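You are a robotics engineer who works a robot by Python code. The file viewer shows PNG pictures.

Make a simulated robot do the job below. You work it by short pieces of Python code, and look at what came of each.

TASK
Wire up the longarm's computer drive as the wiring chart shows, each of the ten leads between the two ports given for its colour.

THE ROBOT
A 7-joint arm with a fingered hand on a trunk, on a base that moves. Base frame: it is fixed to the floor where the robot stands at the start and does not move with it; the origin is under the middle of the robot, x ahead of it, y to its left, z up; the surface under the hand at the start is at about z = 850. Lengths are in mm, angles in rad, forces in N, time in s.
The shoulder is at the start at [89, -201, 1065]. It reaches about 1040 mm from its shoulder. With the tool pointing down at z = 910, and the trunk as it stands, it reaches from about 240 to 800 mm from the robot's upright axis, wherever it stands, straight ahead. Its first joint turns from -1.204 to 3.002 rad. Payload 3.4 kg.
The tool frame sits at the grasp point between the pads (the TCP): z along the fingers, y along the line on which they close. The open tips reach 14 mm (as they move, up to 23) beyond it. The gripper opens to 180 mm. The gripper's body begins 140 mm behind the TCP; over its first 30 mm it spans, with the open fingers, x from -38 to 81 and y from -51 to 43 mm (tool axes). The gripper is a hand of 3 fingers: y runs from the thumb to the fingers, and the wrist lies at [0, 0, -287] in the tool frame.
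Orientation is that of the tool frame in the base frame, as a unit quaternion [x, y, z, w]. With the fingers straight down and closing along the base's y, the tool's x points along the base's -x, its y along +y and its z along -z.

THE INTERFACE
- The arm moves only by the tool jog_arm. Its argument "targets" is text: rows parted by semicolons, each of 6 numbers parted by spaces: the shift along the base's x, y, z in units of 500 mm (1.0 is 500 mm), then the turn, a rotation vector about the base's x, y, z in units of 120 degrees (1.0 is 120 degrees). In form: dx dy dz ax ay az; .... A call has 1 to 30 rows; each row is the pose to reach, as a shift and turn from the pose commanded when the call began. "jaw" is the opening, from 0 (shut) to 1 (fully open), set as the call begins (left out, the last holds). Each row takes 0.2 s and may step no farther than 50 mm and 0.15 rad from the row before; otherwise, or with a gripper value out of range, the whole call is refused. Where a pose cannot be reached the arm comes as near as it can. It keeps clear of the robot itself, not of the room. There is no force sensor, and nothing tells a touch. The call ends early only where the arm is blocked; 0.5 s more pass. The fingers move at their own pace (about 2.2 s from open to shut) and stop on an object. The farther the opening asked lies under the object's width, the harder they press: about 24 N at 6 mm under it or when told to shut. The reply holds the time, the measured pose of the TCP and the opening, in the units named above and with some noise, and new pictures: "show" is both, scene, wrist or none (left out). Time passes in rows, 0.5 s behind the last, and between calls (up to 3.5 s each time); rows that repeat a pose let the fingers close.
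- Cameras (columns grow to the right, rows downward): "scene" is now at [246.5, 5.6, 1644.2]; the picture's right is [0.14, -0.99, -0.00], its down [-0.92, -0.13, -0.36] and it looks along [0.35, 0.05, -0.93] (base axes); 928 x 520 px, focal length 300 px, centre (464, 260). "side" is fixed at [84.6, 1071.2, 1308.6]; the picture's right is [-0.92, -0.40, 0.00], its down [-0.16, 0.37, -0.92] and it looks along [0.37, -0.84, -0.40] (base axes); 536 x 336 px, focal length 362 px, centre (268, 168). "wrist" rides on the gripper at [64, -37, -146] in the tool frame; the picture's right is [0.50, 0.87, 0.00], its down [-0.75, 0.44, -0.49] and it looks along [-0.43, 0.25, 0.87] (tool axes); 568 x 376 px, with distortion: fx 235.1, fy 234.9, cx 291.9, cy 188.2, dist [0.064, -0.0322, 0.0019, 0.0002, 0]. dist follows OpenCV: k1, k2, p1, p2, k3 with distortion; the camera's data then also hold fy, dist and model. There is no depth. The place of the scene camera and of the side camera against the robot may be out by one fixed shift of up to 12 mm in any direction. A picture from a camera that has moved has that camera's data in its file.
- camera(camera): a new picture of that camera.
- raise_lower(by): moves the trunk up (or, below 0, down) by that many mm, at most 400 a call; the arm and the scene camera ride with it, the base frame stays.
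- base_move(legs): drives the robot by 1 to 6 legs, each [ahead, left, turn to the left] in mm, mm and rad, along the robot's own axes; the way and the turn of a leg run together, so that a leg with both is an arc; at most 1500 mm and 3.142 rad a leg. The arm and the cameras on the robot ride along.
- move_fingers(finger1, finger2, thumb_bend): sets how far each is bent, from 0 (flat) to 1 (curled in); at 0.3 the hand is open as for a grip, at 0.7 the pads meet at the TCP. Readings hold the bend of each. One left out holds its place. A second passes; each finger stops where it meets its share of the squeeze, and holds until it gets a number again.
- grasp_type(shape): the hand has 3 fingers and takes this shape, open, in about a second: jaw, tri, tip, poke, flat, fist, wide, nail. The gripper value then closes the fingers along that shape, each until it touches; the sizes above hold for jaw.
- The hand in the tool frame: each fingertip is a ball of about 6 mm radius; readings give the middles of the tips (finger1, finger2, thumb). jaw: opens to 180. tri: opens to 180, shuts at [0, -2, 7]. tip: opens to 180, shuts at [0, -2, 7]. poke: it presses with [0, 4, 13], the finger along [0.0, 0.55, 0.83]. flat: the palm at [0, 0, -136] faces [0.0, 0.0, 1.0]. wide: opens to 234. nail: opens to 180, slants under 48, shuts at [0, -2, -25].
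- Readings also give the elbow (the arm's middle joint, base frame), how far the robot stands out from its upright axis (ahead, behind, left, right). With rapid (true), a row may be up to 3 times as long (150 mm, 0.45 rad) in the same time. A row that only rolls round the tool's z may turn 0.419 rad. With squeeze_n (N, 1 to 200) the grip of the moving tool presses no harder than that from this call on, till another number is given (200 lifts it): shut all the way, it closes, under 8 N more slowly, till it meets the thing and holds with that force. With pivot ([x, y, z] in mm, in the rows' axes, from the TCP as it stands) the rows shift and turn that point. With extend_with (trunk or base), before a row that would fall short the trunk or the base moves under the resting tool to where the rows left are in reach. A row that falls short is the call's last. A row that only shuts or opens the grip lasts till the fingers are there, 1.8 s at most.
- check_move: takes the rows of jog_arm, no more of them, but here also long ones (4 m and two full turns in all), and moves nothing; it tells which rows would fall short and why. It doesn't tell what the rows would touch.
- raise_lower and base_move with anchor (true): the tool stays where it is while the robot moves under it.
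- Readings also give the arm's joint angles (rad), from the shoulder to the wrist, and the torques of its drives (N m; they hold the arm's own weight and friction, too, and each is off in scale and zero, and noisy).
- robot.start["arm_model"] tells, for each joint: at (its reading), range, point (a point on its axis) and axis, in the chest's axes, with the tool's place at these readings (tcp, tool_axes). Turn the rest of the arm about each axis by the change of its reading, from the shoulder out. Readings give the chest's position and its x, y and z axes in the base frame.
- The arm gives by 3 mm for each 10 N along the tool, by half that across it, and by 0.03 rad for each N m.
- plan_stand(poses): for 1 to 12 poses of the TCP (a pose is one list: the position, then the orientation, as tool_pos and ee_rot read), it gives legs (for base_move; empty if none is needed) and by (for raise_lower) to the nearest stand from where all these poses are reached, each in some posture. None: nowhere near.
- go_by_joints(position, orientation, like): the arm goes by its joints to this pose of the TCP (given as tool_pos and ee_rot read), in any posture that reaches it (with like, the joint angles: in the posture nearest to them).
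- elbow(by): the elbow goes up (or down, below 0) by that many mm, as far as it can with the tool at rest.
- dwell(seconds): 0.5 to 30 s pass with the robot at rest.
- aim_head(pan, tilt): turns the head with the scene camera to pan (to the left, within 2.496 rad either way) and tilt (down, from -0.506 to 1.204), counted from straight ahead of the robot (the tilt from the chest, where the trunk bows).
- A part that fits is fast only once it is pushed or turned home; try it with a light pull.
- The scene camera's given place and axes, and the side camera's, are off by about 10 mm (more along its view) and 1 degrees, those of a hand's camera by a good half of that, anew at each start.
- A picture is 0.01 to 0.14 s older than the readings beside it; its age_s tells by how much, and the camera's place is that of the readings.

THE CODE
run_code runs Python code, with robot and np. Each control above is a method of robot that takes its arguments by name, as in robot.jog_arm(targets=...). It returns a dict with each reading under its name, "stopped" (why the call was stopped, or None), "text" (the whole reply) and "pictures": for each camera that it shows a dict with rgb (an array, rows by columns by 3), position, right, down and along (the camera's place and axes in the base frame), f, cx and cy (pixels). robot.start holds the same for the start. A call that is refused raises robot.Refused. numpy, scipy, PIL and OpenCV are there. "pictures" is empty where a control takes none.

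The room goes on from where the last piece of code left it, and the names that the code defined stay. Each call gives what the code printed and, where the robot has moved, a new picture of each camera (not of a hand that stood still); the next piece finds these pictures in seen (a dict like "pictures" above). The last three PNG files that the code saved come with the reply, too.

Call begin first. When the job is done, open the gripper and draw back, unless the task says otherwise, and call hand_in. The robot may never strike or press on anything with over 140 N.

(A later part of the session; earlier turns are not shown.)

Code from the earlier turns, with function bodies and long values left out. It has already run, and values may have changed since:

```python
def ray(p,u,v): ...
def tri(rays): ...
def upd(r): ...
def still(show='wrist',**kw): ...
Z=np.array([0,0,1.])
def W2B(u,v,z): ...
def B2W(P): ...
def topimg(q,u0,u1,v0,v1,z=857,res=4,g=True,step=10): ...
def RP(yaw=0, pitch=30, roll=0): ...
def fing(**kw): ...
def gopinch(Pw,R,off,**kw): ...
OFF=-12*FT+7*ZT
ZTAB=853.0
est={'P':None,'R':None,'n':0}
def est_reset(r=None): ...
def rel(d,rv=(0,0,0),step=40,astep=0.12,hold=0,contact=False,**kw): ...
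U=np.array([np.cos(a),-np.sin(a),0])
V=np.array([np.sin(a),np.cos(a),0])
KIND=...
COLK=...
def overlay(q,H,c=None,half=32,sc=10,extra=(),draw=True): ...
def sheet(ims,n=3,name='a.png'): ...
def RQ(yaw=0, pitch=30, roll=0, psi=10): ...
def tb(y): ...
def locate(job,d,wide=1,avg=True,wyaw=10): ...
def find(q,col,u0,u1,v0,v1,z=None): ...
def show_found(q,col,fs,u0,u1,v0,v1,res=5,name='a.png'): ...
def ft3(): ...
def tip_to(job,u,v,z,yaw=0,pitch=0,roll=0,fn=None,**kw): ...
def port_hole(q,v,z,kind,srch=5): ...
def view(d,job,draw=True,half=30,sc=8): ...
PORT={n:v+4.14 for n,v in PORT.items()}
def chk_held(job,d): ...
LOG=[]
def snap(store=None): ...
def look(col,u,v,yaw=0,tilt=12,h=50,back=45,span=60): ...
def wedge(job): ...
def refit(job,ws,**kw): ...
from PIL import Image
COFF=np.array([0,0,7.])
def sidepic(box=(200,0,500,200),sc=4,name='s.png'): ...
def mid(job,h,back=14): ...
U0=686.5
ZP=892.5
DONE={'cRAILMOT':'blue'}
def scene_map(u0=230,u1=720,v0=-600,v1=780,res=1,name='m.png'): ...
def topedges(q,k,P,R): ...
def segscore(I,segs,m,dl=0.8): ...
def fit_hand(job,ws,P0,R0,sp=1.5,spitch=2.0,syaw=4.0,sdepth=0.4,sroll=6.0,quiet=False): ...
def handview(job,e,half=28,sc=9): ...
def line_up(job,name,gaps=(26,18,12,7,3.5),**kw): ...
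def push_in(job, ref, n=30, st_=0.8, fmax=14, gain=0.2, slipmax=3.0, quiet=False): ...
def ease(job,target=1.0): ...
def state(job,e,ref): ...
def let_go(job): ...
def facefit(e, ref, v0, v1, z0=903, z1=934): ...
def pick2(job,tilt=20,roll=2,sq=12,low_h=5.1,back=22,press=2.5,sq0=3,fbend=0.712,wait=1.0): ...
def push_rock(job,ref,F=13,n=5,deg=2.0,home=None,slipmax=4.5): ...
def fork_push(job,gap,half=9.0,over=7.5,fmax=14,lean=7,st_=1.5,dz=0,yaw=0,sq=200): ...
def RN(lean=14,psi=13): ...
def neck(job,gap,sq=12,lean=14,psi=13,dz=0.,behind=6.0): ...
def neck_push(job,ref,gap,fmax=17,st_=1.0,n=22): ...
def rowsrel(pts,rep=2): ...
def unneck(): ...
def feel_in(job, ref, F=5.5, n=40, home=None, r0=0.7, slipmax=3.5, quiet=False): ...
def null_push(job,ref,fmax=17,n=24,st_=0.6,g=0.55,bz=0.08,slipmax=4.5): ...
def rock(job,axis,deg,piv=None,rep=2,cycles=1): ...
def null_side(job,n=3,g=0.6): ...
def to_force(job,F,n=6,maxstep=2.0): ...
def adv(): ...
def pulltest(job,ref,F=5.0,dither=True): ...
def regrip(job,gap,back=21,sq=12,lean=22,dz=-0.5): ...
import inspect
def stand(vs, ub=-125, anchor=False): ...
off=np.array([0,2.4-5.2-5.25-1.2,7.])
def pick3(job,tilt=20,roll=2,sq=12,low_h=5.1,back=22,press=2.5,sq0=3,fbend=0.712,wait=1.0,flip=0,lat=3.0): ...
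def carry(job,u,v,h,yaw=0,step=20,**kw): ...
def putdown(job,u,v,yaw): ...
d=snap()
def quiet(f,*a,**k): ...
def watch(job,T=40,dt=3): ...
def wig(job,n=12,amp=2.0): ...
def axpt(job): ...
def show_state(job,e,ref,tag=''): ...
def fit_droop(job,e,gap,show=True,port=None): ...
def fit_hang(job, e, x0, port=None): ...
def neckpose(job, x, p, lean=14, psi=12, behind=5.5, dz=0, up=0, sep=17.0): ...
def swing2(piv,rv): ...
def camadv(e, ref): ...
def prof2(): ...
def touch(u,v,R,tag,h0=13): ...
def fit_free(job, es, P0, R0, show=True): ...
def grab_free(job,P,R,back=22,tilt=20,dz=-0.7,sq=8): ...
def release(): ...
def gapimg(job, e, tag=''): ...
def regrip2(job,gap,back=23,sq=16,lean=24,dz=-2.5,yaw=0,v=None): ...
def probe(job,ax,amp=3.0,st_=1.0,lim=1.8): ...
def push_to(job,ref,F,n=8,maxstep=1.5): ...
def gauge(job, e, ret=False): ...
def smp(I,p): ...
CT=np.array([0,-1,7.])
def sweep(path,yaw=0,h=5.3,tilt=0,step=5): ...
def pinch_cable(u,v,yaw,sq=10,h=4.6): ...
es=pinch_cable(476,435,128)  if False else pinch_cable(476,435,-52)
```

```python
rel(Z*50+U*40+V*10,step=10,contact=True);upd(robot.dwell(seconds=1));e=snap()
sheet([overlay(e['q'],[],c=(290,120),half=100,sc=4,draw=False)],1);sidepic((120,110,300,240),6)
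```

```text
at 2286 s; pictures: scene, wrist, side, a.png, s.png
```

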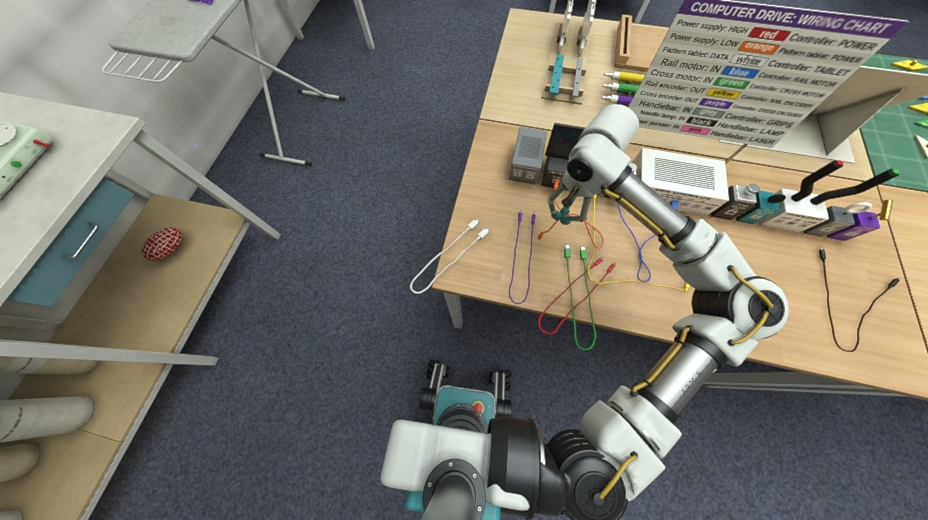

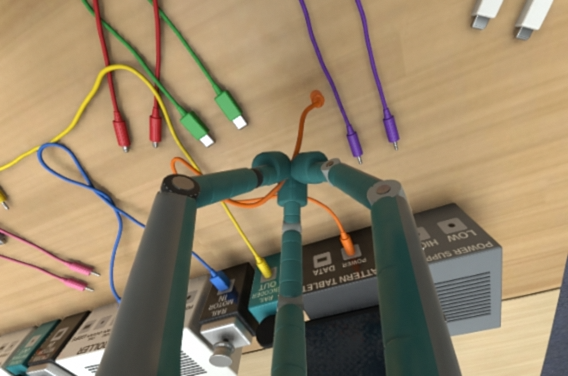

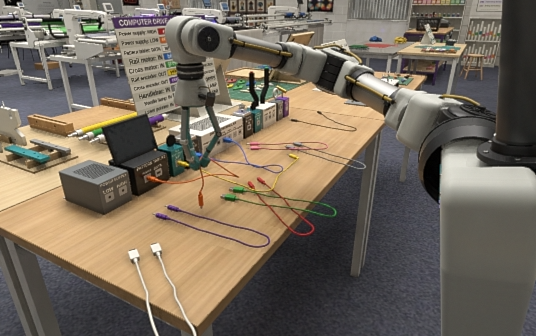

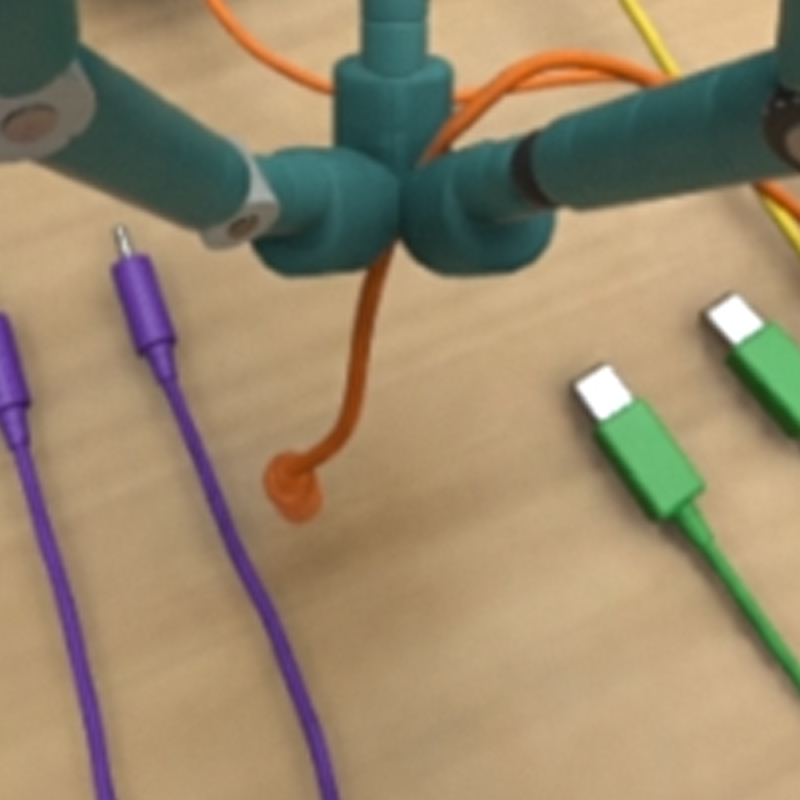

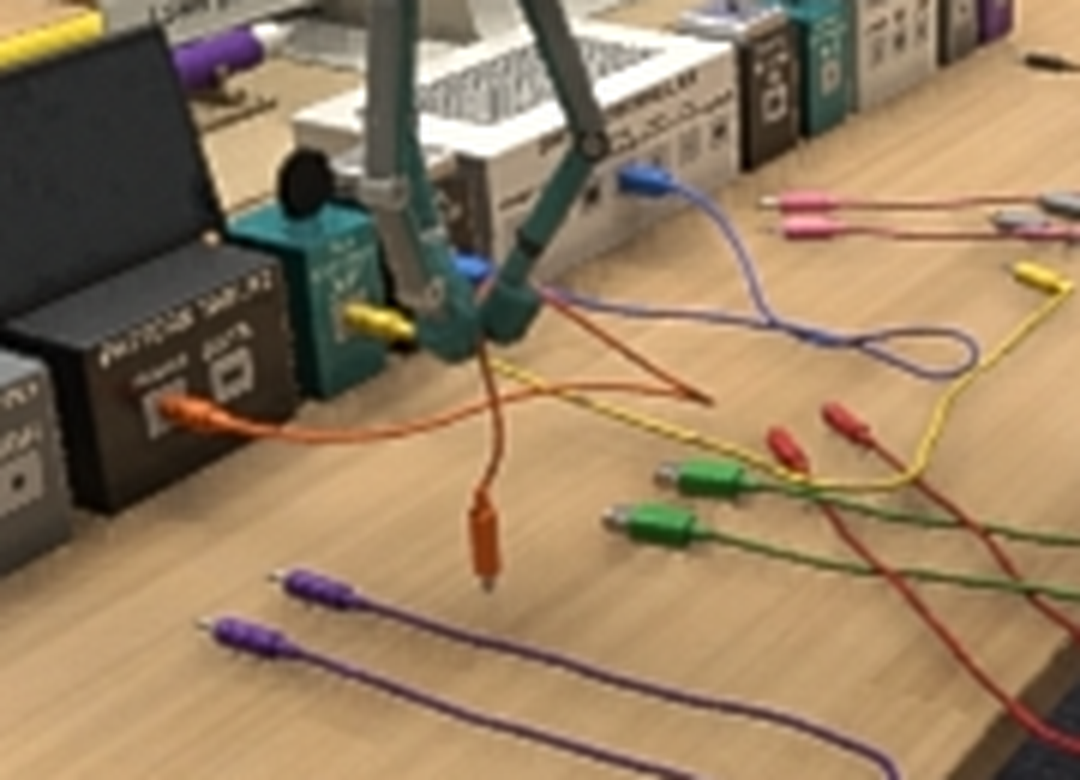

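```python
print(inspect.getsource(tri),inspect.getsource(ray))
ps=robot.camera(camera='side')['pictures']['side']
rear=tri([ray(e['q'],317,97),ray(ps,200.5,191.7)]);rear=rear[0] if isinstance(rear,tuple) else rear
o=np.array([0,-1,7.]);pin=est['P']+est['R'].apply(o);print(B2W(rear),B2W(pin));rt=est['R'].inv().apply(rear-pin);print(rt)
```

```text
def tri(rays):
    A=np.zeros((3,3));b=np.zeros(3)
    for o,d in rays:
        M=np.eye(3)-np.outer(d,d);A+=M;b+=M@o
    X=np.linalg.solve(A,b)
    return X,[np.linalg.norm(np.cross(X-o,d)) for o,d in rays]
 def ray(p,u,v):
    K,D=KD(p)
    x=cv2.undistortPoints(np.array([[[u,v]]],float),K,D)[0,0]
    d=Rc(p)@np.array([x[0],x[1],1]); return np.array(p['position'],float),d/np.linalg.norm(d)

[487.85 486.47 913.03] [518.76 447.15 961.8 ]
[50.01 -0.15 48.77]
at 2286 s; pictures: none, as the robot has not moved
```

```python
est_reset(still('none'))
gopinch(W2B(525,470,ZTAB+135),RQ(-100,0,0,0),o,step=12,astep=0.06)
gopinch(W2B(578,580,ZTAB+130),RQ(-155,0,0,0),o,step=12,astep=0.06);upd(robot.dwell(seconds=1.5));es=[snap()]
for u_,v_,h in[(578,580,96),(560,575,80),(538,570,55),(520,566,22)]:
    gopinch(W2B(u_,v_,ZTAB+h),RQ(-155,0,0,0),o,step=6);es.append(snap())
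sheet([overlay(e['q'],[],c=(290,105),half=100,sc=2,draw=False) for e in es],5);print(ft3())
```

```text
[[3.0, 1.7, 7.0], [-2.5, 1.4, 7.9], [0.6, -5.1, 8.1]]
at 2303 s; pictures: scene, wrist, side, a.png
```

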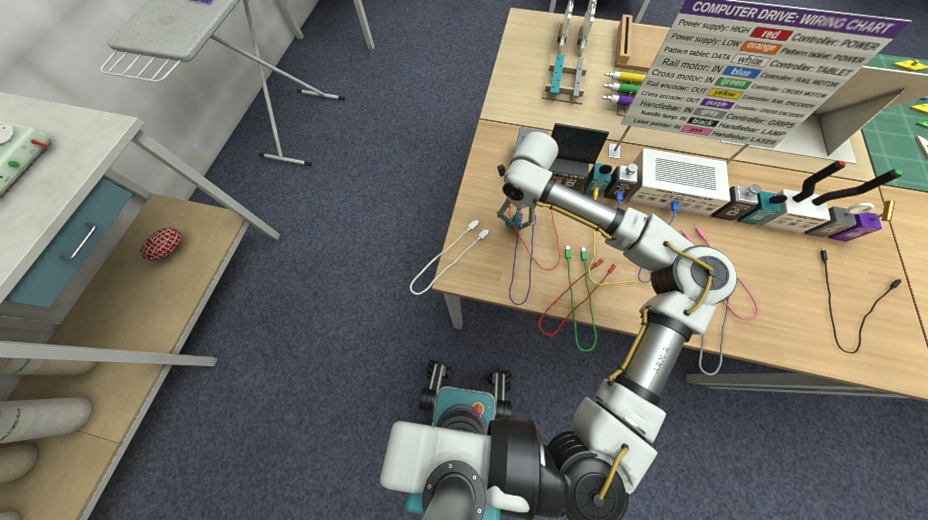

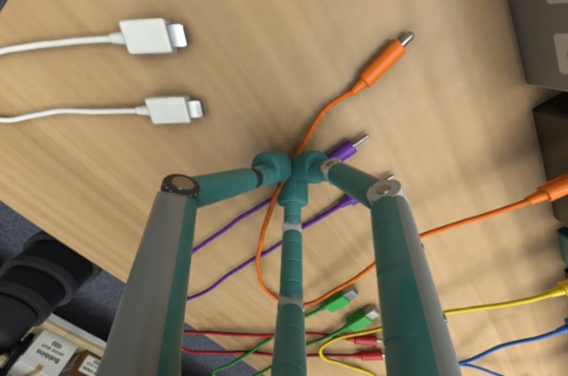

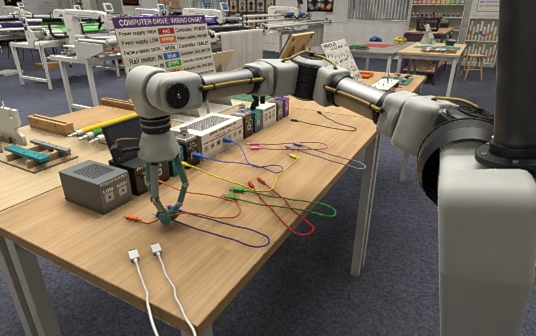

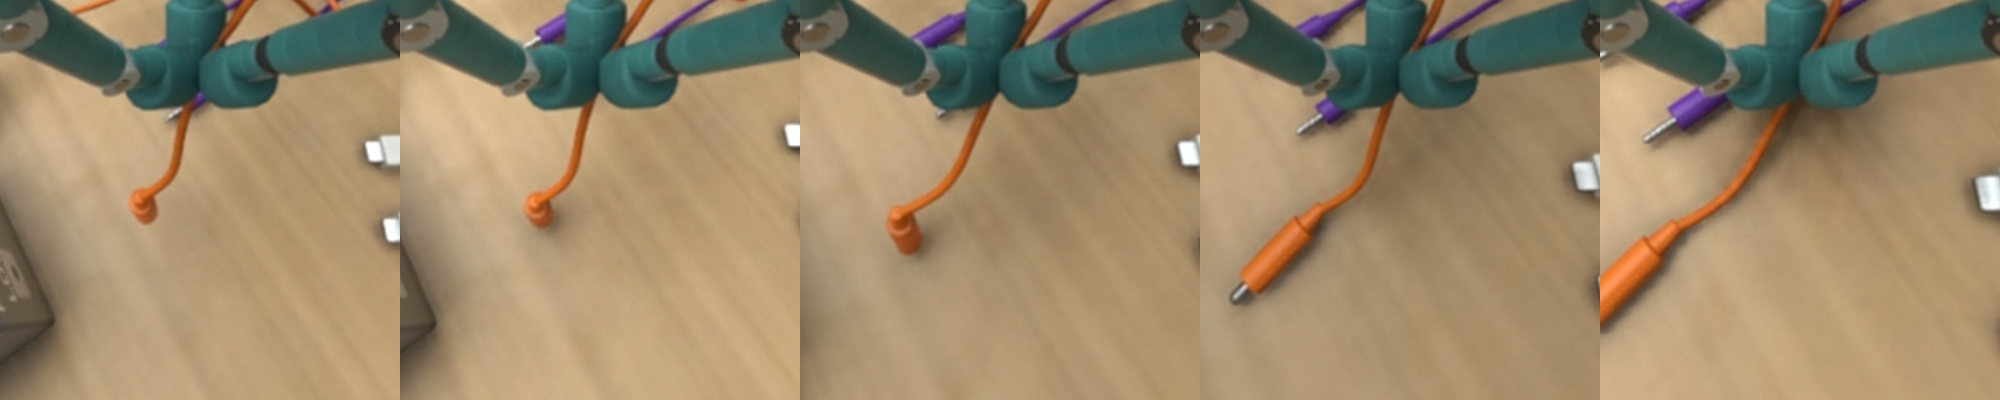

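```python
def open_up(h=30):
    still('none',squeeze_n=200);fing(finger1=0.675,finger2=0.675,thumb_bend=0.62);rel(Z*h,step=10,contact=True);fing(finger1=0.665,finger2=0.665,thumb_bend=0.6);est_reset(still('none'))
open_up()
gopinch(W2B(560,575,ZTAB+80),RQ(-70,0,0,0),off,step=35)
job=dict(col='orange',k=KIND['barrel'],x=np.array([608,587,10.]))
gopinch(mid(job,50,22),RQ(10,20,3,0),off,step=35);d=snap();PR=locate(job,d,12,False,wyaw=20)
def stage1(job,name,sq=12,pitch=-2.0,fmax=8,dz=0.4):
    kind=COLK[job['col']];v,z=PORT[name],ZP-0.7;hs=[];job['name']=name
    carry(job,U0-40,v,ZP-ZTAB,step=12,pitch=pitch)
    for gap in(18,11):
        tip_to(job,U0-gap,v,z,step=8,pitch=pitch);e=snap();chk_held(job,e);hh=port_hole(e['q'],v,z,kind);print(gap,'hole',np.round(hh,2))
        if hh[2]>0.88: hs.append(hh[:2]);v,z=np.mean(hs,0)
    job['port']=(v,z)
    still('none',jaw=0,squeeze_n=sq);upd(robot.dwell(seconds=0.5));e=snap();chk_held(job,e);refit(job,[e['w']],spitch=0.7)
    tip_to(job,U0-5,v,z+dz,step=4,pitch=pitch);tip_to(job,U0-2.5,v,z+dz,step=3,pitch=pitch);ref=snap()
    seq=push_in(job,ref,n=26,st_=1.0,fmax=fmax,gain=0.15,slipmax=2.0)
    print('gauge',gauge(job,seq[-1]),ft3())
    sheet([view(ref,job)]+[view(e,job,draw=False) for e in [seq[len(seq)//2],seq[-1]]],3)
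    return ref,seq
ds=pick3(job,tilt=21,back=22,roll=3,press=3.0,sq=8,low_h=4.5)
ref,seq=stage1(job,'psLOW',fmax=10)
```

```text
fit [648.43 564.27 -34.47] -0.01
Traceback (most recent call last):
  File "code226", line 6, in <module>
    gopinch(mid(job,50,22),RQ(10,20,3,0),off,step=35);d=snap();PR=locate(job,d,12,False,wyaw=20)
                                                                  ~~~~~~^^^^^^^^^^^^^^^^^^^^^^^^
  File "code32", line 40, in locate
    sheet([overlay(d['q'],hulls(d['q'],job['k'],*PR),half=60,sc=6)],1);raise RuntimeError('poor fit')
                                                                       ^^^^^^^^^^^^^^^^^^^^^^^^^^^^^^
RuntimeError: poor fit
at 2313 s; pictures: scene, wrist, side, a.png
```

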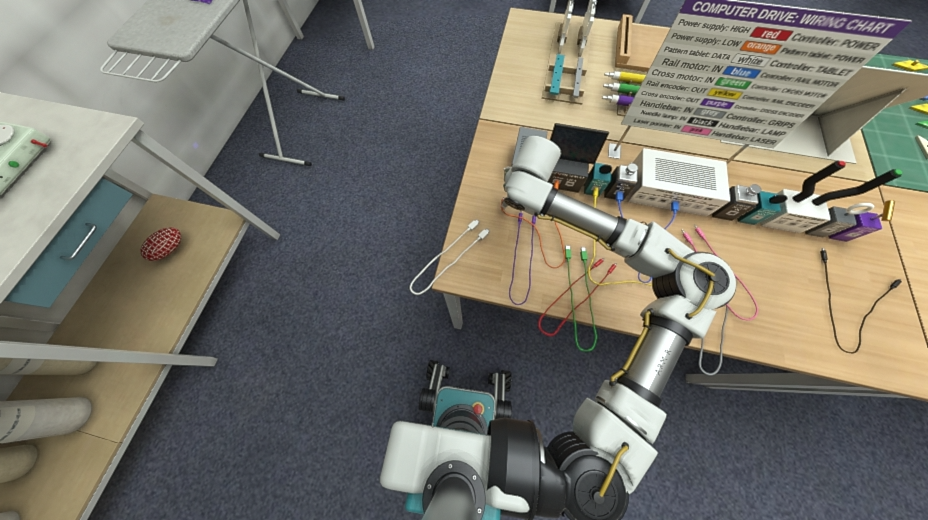

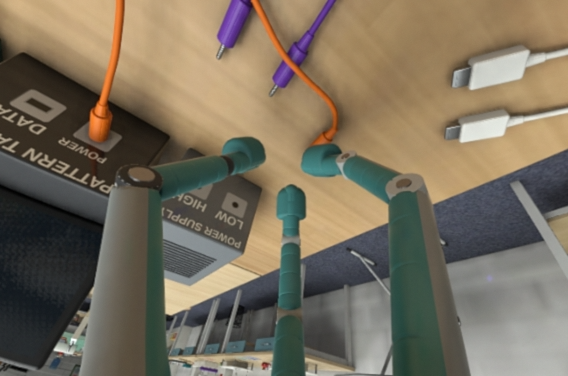

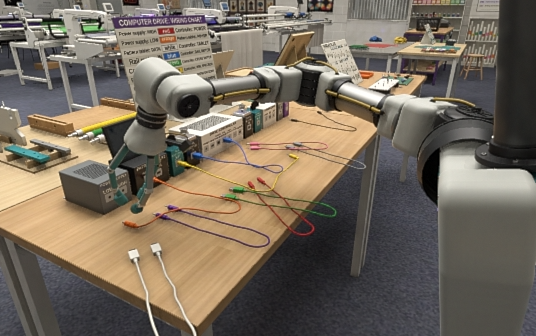

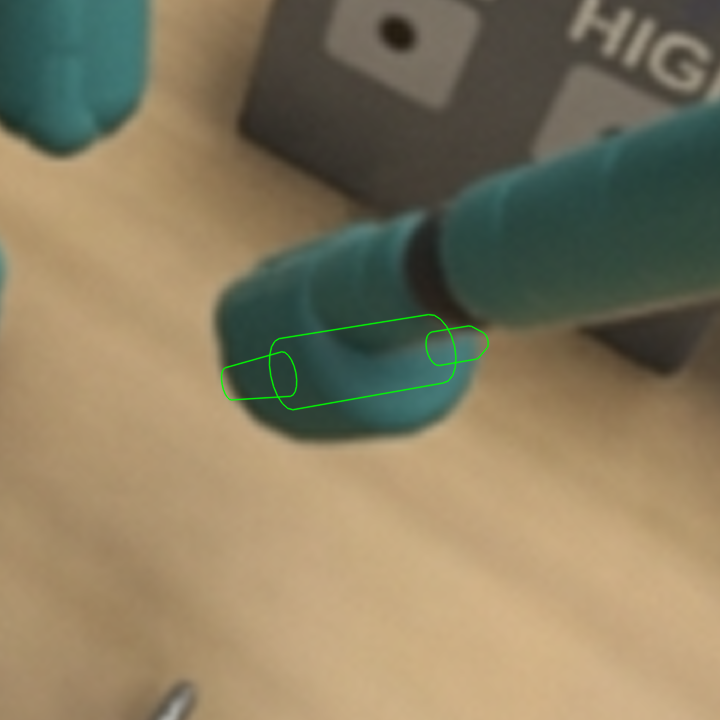

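```python
def seek(col,u,v,yaw=0,span=70,h=75):
    best=None
    for du,dv in((0,0),(35,0),(0,35),(0,-35)):
        uu=min(u+du+10,640)
        gopinch(W2B(uu-10,v+dv,ZTAB+h),RP(0,8 if uu<590 else 20),OFF,step=30);d=snap()
        fs=find(d['q'],col,u-span,min(u+span,688),v-span,v+span)
        fs=[f for f in fs if f[2]>0.5]
        if fs:
            best=min(fs,key=lambda f:np.hypot(f[0][0]-u,f[0][1]-v));show_found(d['q'],col,fs,u-span,u+span,v-span,v+span,name='b.png');break
    if best is None: Image.fromarray(topimg(d['q'],u-span,u+span,v-span,v+span,res=5)).save('b.png');raise RuntimeError('not found')
    return dict(col=col,k=KIND[COLK[col]],x=best[0].copy())
job=seek('orange',608,618)
gopinch(mid(job,50,22),RQ(job['x'][2],21,3,0),off,step=35)
ds=pick3(job,tilt=21,back=22,roll=3,press=3.0,sq=8,low_h=4.5)
ref,seq=stage1(job,'psLOW',fmax=10)
```

```text
orange [594.31 612.85   5.01] 0.82
preset [[5.2, 1.7, 6.7], [-5.0, 2.5, 5.6], [0.1, -21.7, 6.7]]
fit [593.13 612.33   4.37] 0.77
fit [593.57 612.92   4.83] 0.62
fit [592.5  613.16   5.07] 0.76
shut [[4.2, 1.9, 6.8], [-4.4, 1.6, 6.9], [0.3, -19.0, 7.4]] 12.7
hand fit: shift [-0.2   0.3   0.08] yaw,pitch,roll [ 0.35 -0.09 -0.  ] score 6.36 0.57
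[[-25.4, 10.1, -1.3], [-17.3, 9.5, 1.7], [-21.8, -10.9, -1.5]]
pressed [[4.2, 1.9, 6.8], [-4.4, 1.6, 6.9], [0.3, -19.0, 7.4]] [-0.93 -1.28  3.26] [0.04 0.23 1.  ]
squeezed [[4.2, 1.9, 6.8], [-4.4, 1.6, 6.9], [0.7, -18.4, 5.7]] [-0.8  -1.16  2.28] [0.24 0.87 0.99]
lifted [[4.2, 1.9, 6.8], [-5.0, 1.8, 7.3], [-0.7, -17.7, 7.1]] [ 0.77 -0.03  0.99]
hand fit: shift [ 0.62 -0.43  0.14] yaw,pitch,roll [-0.12 -1.    0.  ] score 5.99 0.41
in hand [-19.57  -7.34  14.95] [-0.93  0.01  0.38] tips on plug [[-25.0, 9.6, -0.9], [-16.3, 9.2, 2.1], [-20.6, -10.1, -0.4]]
Traceback (most recent call last):
  File "code227", line 15, in <module>
    ref,seq=stage1(job,'psLOW',fmax=10)
            ^^^^^^
NameError: name 'stage1' is not defined
at 2331 s; pictures: scene, wrist, side, b.png
```

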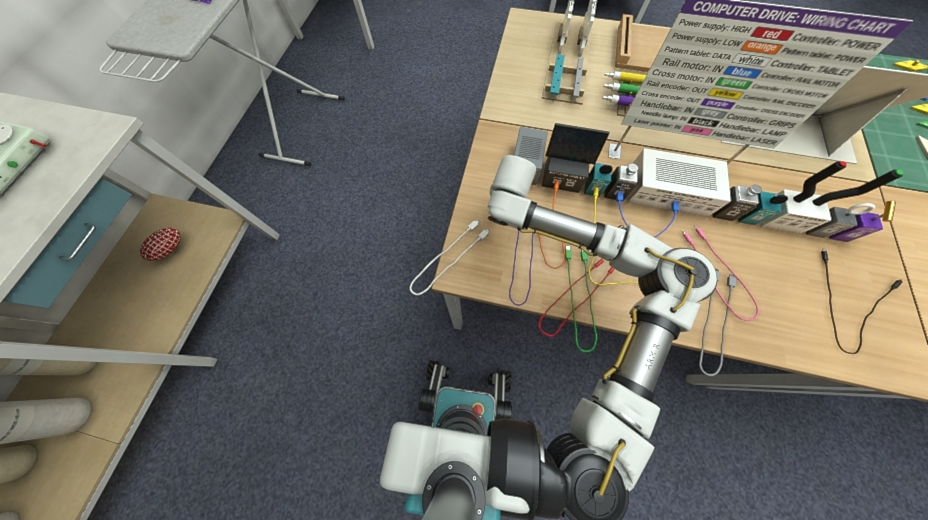

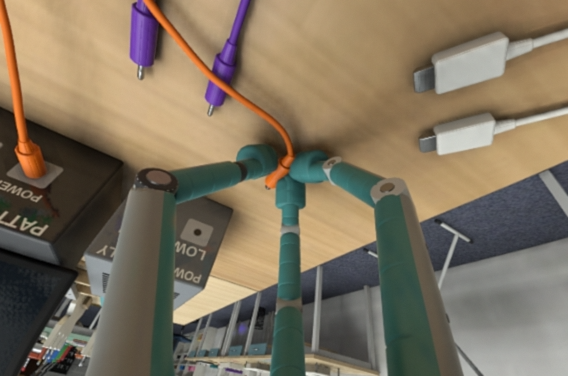

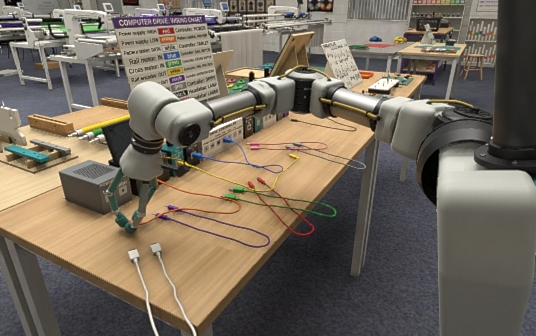

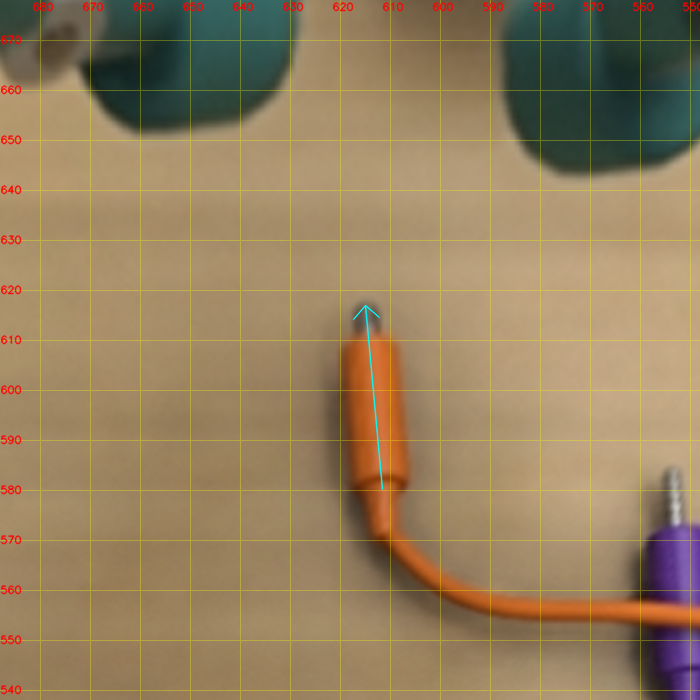

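```python
def stage1(job,name,sq=12,pitch=-2.0,fmax=8,dz=0.4):
    kind=COLK[job['col']];v,z=PORT[name],ZP-0.7;hs=[];job['name']=name
    carry(job,U0-40,v,ZP-ZTAB,step=12,pitch=pitch)
    for gap in(18,11):
        tip_to(job,U0-gap,v,z,step=8,pitch=pitch);e=snap();chk_held(job,e);hh=port_hole(e['q'],v,z,kind);print(gap,'hole',np.round(hh,2))
        if hh[2]>0.88: hs.append(hh[:2]);v,z=np.mean(hs,0)
    job['port']=(v,z)
    still('none',jaw=0,squeeze_n=sq);upd(robot.dwell(seconds=0.5));e=snap();chk_held(job,e);refit(job,[e['w']],spitch=0.7)
    tip_to(job,U0-5,v,z+dz,step=4,pitch=pitch);tip_to(job,U0-2.5,v,z+dz,step=3,pitch=pitch);ref=snap();job['ref']=ref
    seq=push_in(job,ref,n=26,st_=1.0,fmax=fmax,gain=0.15,slipmax=2.0)
    print('gauge',gauge(job,seq[-1]),ft3())
    sheet([view(ref,job)]+[view(e,job,draw=False) for e in [seq[len(seq)//2],seq[-1]]],3)
    return ref,seq
ref,seq=stage1(job,'psLOW',fmax=10)
```

```text
at [646. 585. 892.] held 0.39 [0.21 0.05 0.98]
18 hole [586.96 891.73   0.99]
11 hole [587.45 891.27   0.98]
hand fit: shift [0.28 0.05 0.09] yaw,pitch,roll [-0.2 -0.5  0. ] score 5.78 0.32
in hand [-19.48  -7.12  15.17] [-0.92  0.01  0.38] tips on plug [[-25.0, 9.3, -0.9], [-16.3, 8.9, 2.2], [-21.8, -10.2, 1.1]]
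cmd -1.5 depth -1.1 slip -0.5 (0.83) F [-0. -0.  0.] v,z [-0.   0.5]
end: lost peak 0.0 depth -1.1
gauge 9.6 [[3.5, 2.0, 8.2], [-3.9, 1.8, 8.1], [0.3, -4.3, 6.4]]
at 2340 s; pictures: scene, wrist, side, a.png
```

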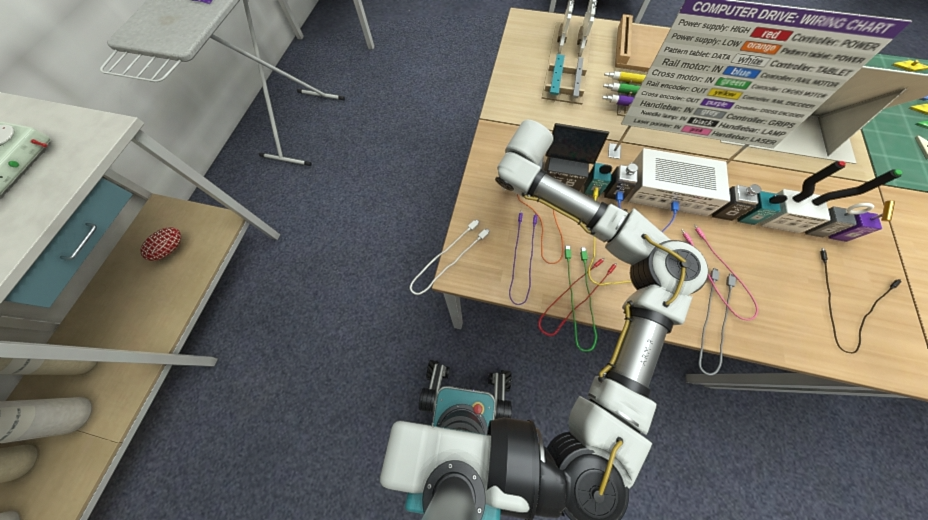

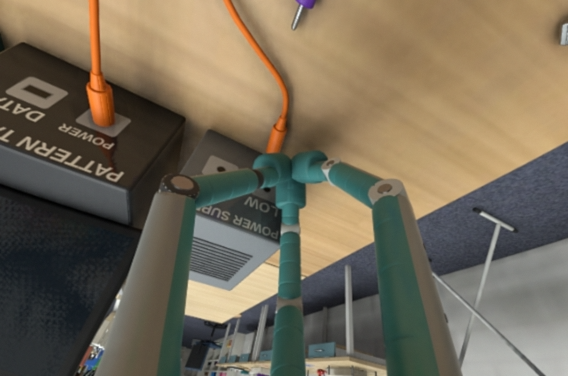

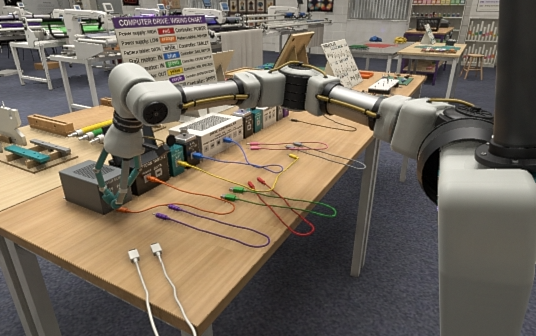

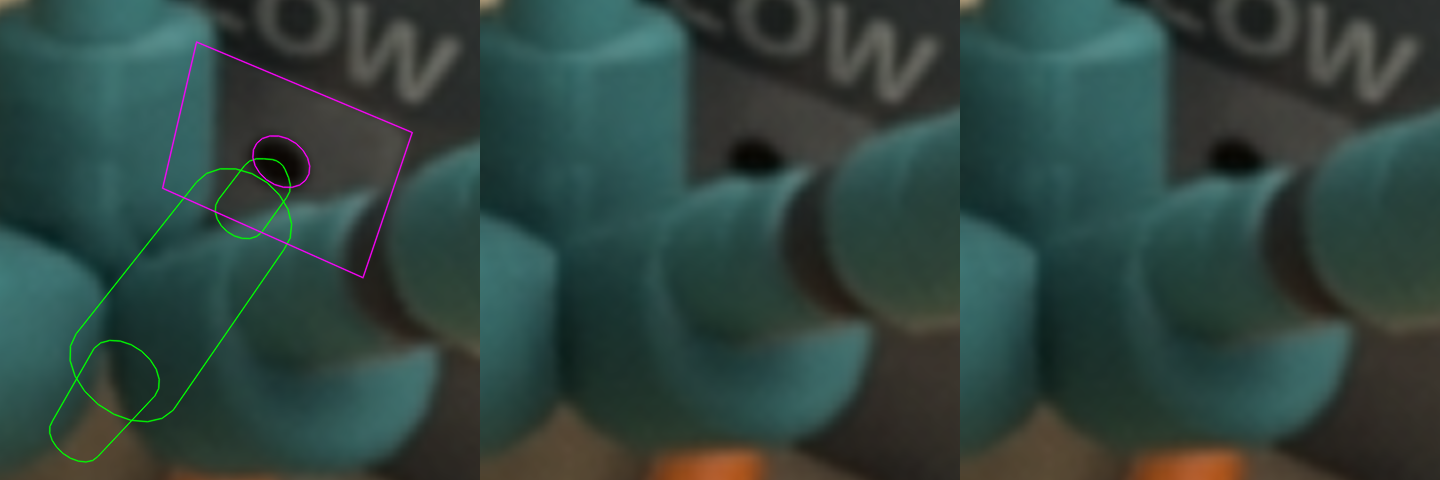

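```python
still('none',squeeze_n=200);rel(-U*25+Z*20,contact=True);fing(finger1=0.665,finger2=0.665,thumb_bend=0.6);est_reset(still('none'))
PORT['psLOW']=586.5
job=seek('orange',655,580,span=50)
gopinch(mid(job,50,22),RQ(job['x'][2],22,3,0),off,step=35)
ds=pick3(job,tilt=21,back=22,roll=3,press=3.0,sq=7.5,low_h=4.5)
carry(job,U0-25,job['x'][1],20,yaw=job['x'][2]/2,step=8)
ref,seq=stage1(job,'psLOW',sq=7.5,fmax=6.5)
```

```text
orange [662.49 577.01  10.45] 0.83
preset [[4.7, 1.6, 6.2], [-5.4, 1.7, 6.3], [0.3, -22.2, 6.9]]
fit [662.54 578.06   9.18] 0.48
fit [661.64 578.07  10.92] 0.54
fit [660.42 577.92  10.56] 0.65
shut [[3.2, 2.0, 7.2], [-5.4, 2.9, 8.5], [0.0, -18.9, 7.7]] 11.0
hand fit: shift [0.31 0.43 0.08] yaw,pitch,roll [ 1.29 -0.28  0.  ] score 5.50 0.35
[[-23.1, 10.2, -1.3], [-14.6, 10.7, 0.6], [-20.6, -10.8, -1.7]]
pressed [[3.2, 2.0, 7.2], [-5.4, 2.9, 8.5], [0.0, -18.9, 7.7]] [-1.24 -1.32  4.  ] [-0.09  0.19  1.  ]
squeezed [[3.2, 2.0, 7.2], [-3.3, 0.7, 6.5], [-0.3, -17.3, 6.8]] [-0.09 -1.24  3.83] [0.21 0.54 0.99]
lifted [[5.1, 1.0, 7.0], [-4.7, 2.1, 7.7], [-0.3, -17.3, 6.8]] [ 0.83 -0.17  0.98]
hand fit: shift [ 0.59 -0.51  0.18] yaw,pitch,roll [-0.3 -1.3  0. ] score 5.59 0.29
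in hand [-18.58  -7.06  14.79] [-0.92  0.02  0.39] tips on plug [[-24.6, 8.8, -1.5], [-15.3, 9.5, 1.7], [-20.2, -9.7, -0.2]]
at [662. 578. 873.] held 0.34 [-0.05  0.2   0.98]
at [646. 586. 892.] held 0.35 [-0.1   0.38  0.96]
18 hole [586.24 891.83   0.99]
11 hole [586.76 891.84   0.97]
hand fit: shift [0.02 0.1  0.11] yaw,pitch,roll [ 0.16 -0.59  0.  ] score 5.73 0.27
in hand [-18.61  -6.95  15.03] [-0.92  0.03  0.39] tips on plug [[-24.8, 10.2, -2.0], [-15.4, 9.4, 1.7], [-20.3, -9.8, -0.2]]
cmd -1.5 depth -1.3 slip -0.3 (0.96) F [-0.3 -0.1  0.3] v,z [-0.   0.5]
end: lost peak 0.3 depth -1.3
gauge 8.7 [[4.2, 1.7, 8.5], [-4.3, 1.7, 8.0], [-0.8, -4.7, 6.9]]
at 2371 s; pictures: scene, wrist, side, b.png, a.png
```

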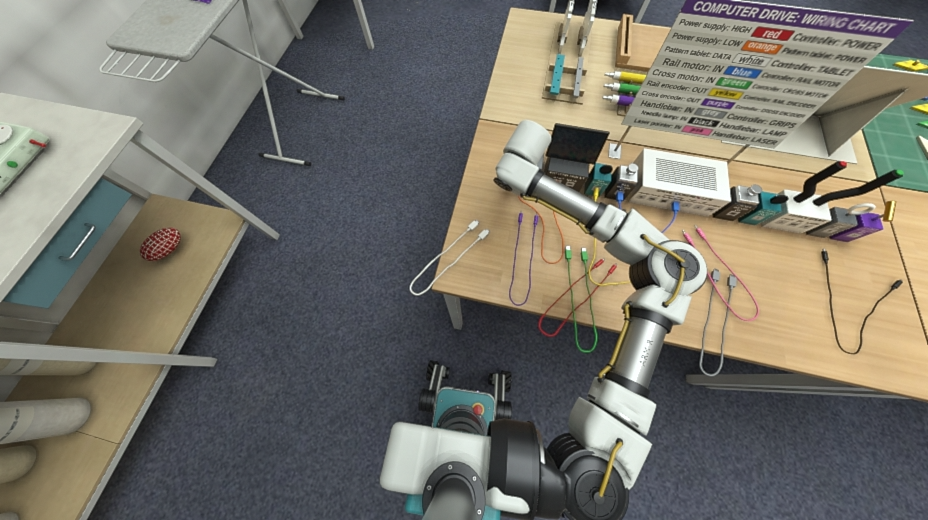

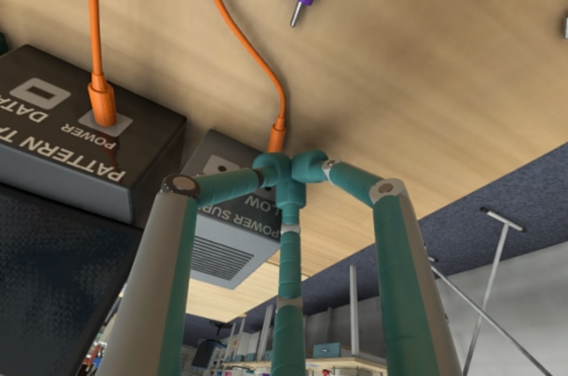

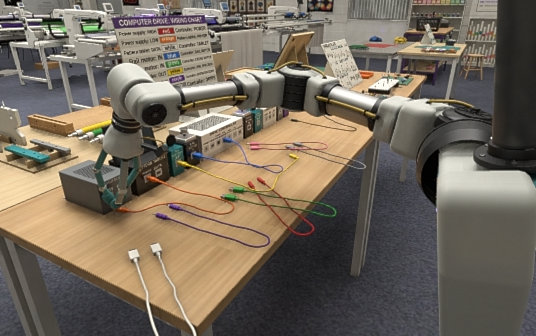

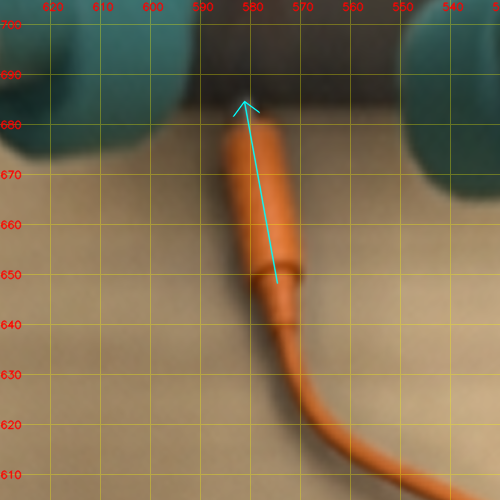

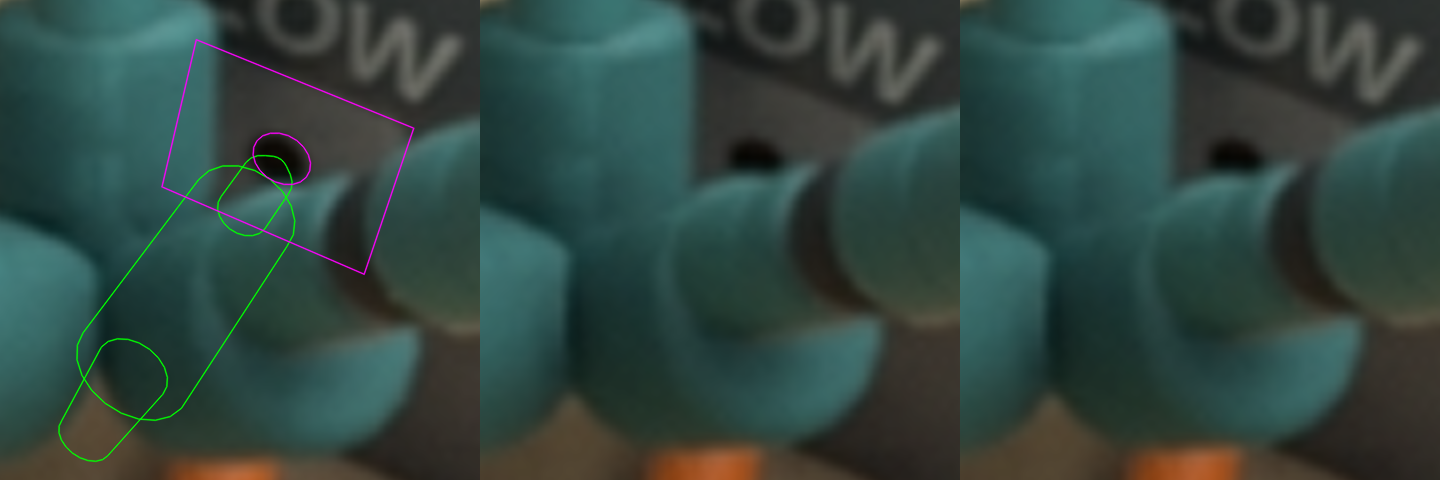

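```python
def lastn(t0,t1): return [e for e in LOG if t0<e['r']['time']<t1]
for t0,t1 in((2326,2341),(2357,2372)):
    for e in lastn(t0,t1):
        r=e['r'];print(r['time'],np.round(B2W(e['P'])-[U0,0,0],1),r['fingertips'],r['width'],r['bend'],r['joint angles'][4:])
    print()
L_=lastn(2360,2372)
sheet([overlay(e['q'],[],c=(283,172),half=26,sc=6,draw=False) for e in L_],5)
```

```text
2326.6 [-104.7  621.   862.3] [[4.2, 1.9, 6.8], [-4.4, 1.6, 6.9], [0.3, -19.0, 7.4]] 13.2 [0.7, 0.7, 0.64] [1.285, -1.395, -0.194]
2328.6 [-104.7  621.   862.3] [[4.2, 1.9, 6.8], [-4.4, 1.6, 6.9], [0.7, -18.4, 5.7]] 13.2 [0.71, 0.7, 0.64] [1.285, -1.395, -0.194]
2330.8 [-104.7  621.   873.3] [[4.2, 1.9, 6.8], [-5.0, 1.8, 7.3], [-0.7, -17.7, 7.1]] 11.8 [0.7, 0.7, 0.64] [1.3, -1.407, -0.201]
2331.1 [-104.7  621.   873.3] [[4.2, 1.9, 6.8], [-5.0, 1.8, 7.3], [-0.7, -17.7, 7.1]] 11.8 [0.7, 0.7, 0.64] [1.3, -1.407, -0.201]
2332.9 [-72.6 592.5 900.4] [[4.2, 1.9, 6.8], [-5.0, 1.8, 7.3], [-0.7, -17.7, 7.1]] 11.8 [0.7, 0.7, 0.64] [1.349, -1.452, -0.225]
2334.4 [-50.5 592.6 899.8] [[4.2, 1.9, 6.8], [-5.0, 1.8, 7.3], [-0.7, -17.7, 7.1]] 11.8 [0.7, 0.7, 0.64] [1.356, -1.431, -0.281]
2335.3 [-43.4 594.1 899.6] [[4.2, 1.9, 6.8], [-5.0, 1.8, 7.3], [-0.7, -17.7, 7.1]] 11.8 [0.7, 0.7, 0.64] [1.356, -1.426, -0.3]
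2336.8 [-43.4 594.1 899.6] [[4.2, 1.9, 6.8], [-5.0, 1.8, 7.3], [-0.1, -17.4, 5.3]] 11.9 [0.7, 0.71, 0.64] [1.356, -1.426, -0.3]
2339.2 [-35.  594.1 900. ] [[4.9, 1.7, 7.7], [-4.6, 1.7, 7.6], [0.4, -9.4, 7.1]] 0.1 [0.7, 0.7, 0.69] [1.351, -1.417, -0.319]
2340.2 [-34.  594.1 900. ] [[3.5, 2.0, 8.2], [-3.9, 1.8, 8.1], [0.3, -4.3, 6.4]] 0.1 [0.71, 0.7, 0.71] [1.351, -1.417, -0.319]

2358.3 [-36.7 585.3 862.3] [[3.2, 2.0, 7.2], [-3.3, 0.7, 6.5], [-0.3, -17.3, 6.8]] 10.8 [0.71, 0.71, 0.64] [1.326, -1.323, -0.503]
2360.4 [-36.7 585.3 873.3] [[5.1, 1.0, 7.0], [-4.7, 2.1, 7.7], [-0.3, -17.3, 6.8]] 10.2 [0.7, 0.7, 0.64] [1.34, -1.335, -0.508]
2360.7 [-36.7 585.3 873.3] [[5.1, 1.0, 7.0], [-4.7, 2.1, 7.7], [-0.3, -17.3, 6.8]] 10.2 [0.7, 0.7, 0.64] [1.34, -1.335, -0.508]
2362.2 [-57.1 582.1 879.9] [[3.5, 2.0, 7.0], [-4.7, 2.1, 7.7], [-0.3, -17.3, 6.8]] 10.2 [0.7, 0.7, 0.64] [1.288, -1.379, -0.319]
2363.6 [-71.4 593.7 900.4] [[4.1, 1.5, 6.8], [-4.7, 2.1, 7.7], [-0.3, -17.3, 6.8]] 10.2 [0.7, 0.7, 0.64] [1.349, -1.449, -0.213]
2364.9 [-49.6 593.9 899.7] [[5.4, 2.5, 7.5], [-4.7, 2.1, 7.7], [-0.3, -17.3, 6.8]] 10.2 [0.7, 0.7, 0.64] [1.349, -1.435, -0.269]
2365.9 [-42.5 593.5 899.9] [[5.4, 2.5, 7.5], [-4.7, 2.1, 7.7], [-0.3, -17.3, 6.8]] 10.2 [0.7, 0.7, 0.64] [1.351, -1.431, -0.288]
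2367.0 [-42.5 593.5 899.9] [[5.4, 2.5, 7.5], [-4.7, 2.1, 7.7], [-0.3, -17.3, 6.8]] 10.2 [0.7, 0.7, 0.64] [1.351, -1.431, -0.288]
2369.8 [-34.1 593.7 900.3] [[4.5, 3.6, 7.8], [-4.9, 2.1, 7.6], [-0.3, -7.4, 8.2]] 0.0 [0.7, 0.7, 0.7] [1.34, -1.429, -0.295]
2370.7 [-33.1 593.7 900.3] [[4.2, 1.7, 8.5], [-4.3, 1.7, 8.0], [-0.8, -4.7, 6.9]] 0.0 [0.7, 0.7, 0.7] [1.34, -1.429, -0.298]
at 2371 s; pictures: a.png
```

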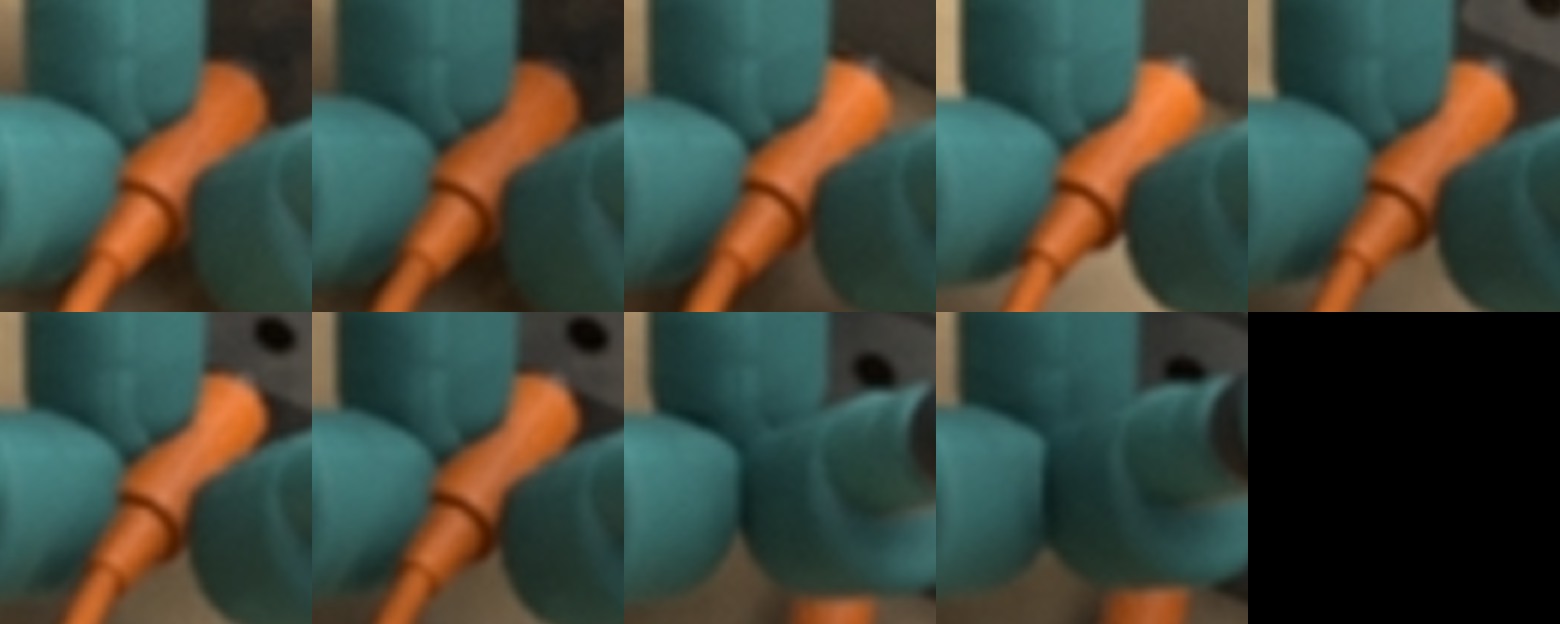

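```python
still('none',squeeze_n=200);rel(-U*25+Z*20,contact=True);fing(finger1=0.665,finger2=0.665,thumb_bend=0.6);est_reset(still('none'))
job=seek('orange',655,580,span=50)
gopinch(mid(job,50,22),RQ(job['x'][2],22,3,0),off,step=35)
ds=quiet(pick3,job,tilt=21,back=22,roll=3,press=4.0,sq=10,low_h=4.5);print(np.round(wedge(job),1).tolist(),job['Rin'].apply([1,0,0]))
carry(job,U0-35,job['x'][1],16,yaw=job['x'][2]/2,step=8)
carry(job,U0-60,586,39,step=8)
ok=wig(job,6)
```

```text
orange [664.41 576.06  14.03] 0.84
[[-23.9, 10.2, -1.1], [-16.3, 8.8, 1.7], [-20.8, -10.4, -0.4]] [-0.92 -0.    0.38]
at [651. 578. 869.] held 0.31 [-0.11  0.09  0.97]
at [627. 586. 892.] held 0.34 [-0.06  0.42  0.94]
  3 [-0.06  0.4   0.95] [[3.7, 2.2, 7.6], [-4.4, 1.0, 7.8], [0.2, -18.3, 7.1]] 9.7
  6 [-0.07  0.42  0.94] [[3.7, 2.2, 7.6], [-4.4, 1.0, 7.8], [0.2, -18.3, 7.1]] 9.7
  8 [-0.05  0.4   0.95] [[3.7, 2.2, 7.6], [-4.4, 1.0, 7.8], [0.2, -18.3, 7.1]] 9.7
  11 [-0.07  0.36  0.94] [[3.7, 2.2, 7.6], [-4.4, 1.0, 7.8], [0.2, -18.3, 7.1]] 9.7
  14 [-0.02  0.37  0.94] [[3.7, 2.2, 7.6], [-4.4, 1.0, 7.8], [0.2, -18.3, 7.1]] 9.7
  17 [-0.02  0.37  0.94] [[3.7, 2.2, 7.6], [-4.4, 1.0, 7.8], [0.2, -18.3, 7.1]] 9.7
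at 2413 s; pictures: scene, wrist, side, b.png
```

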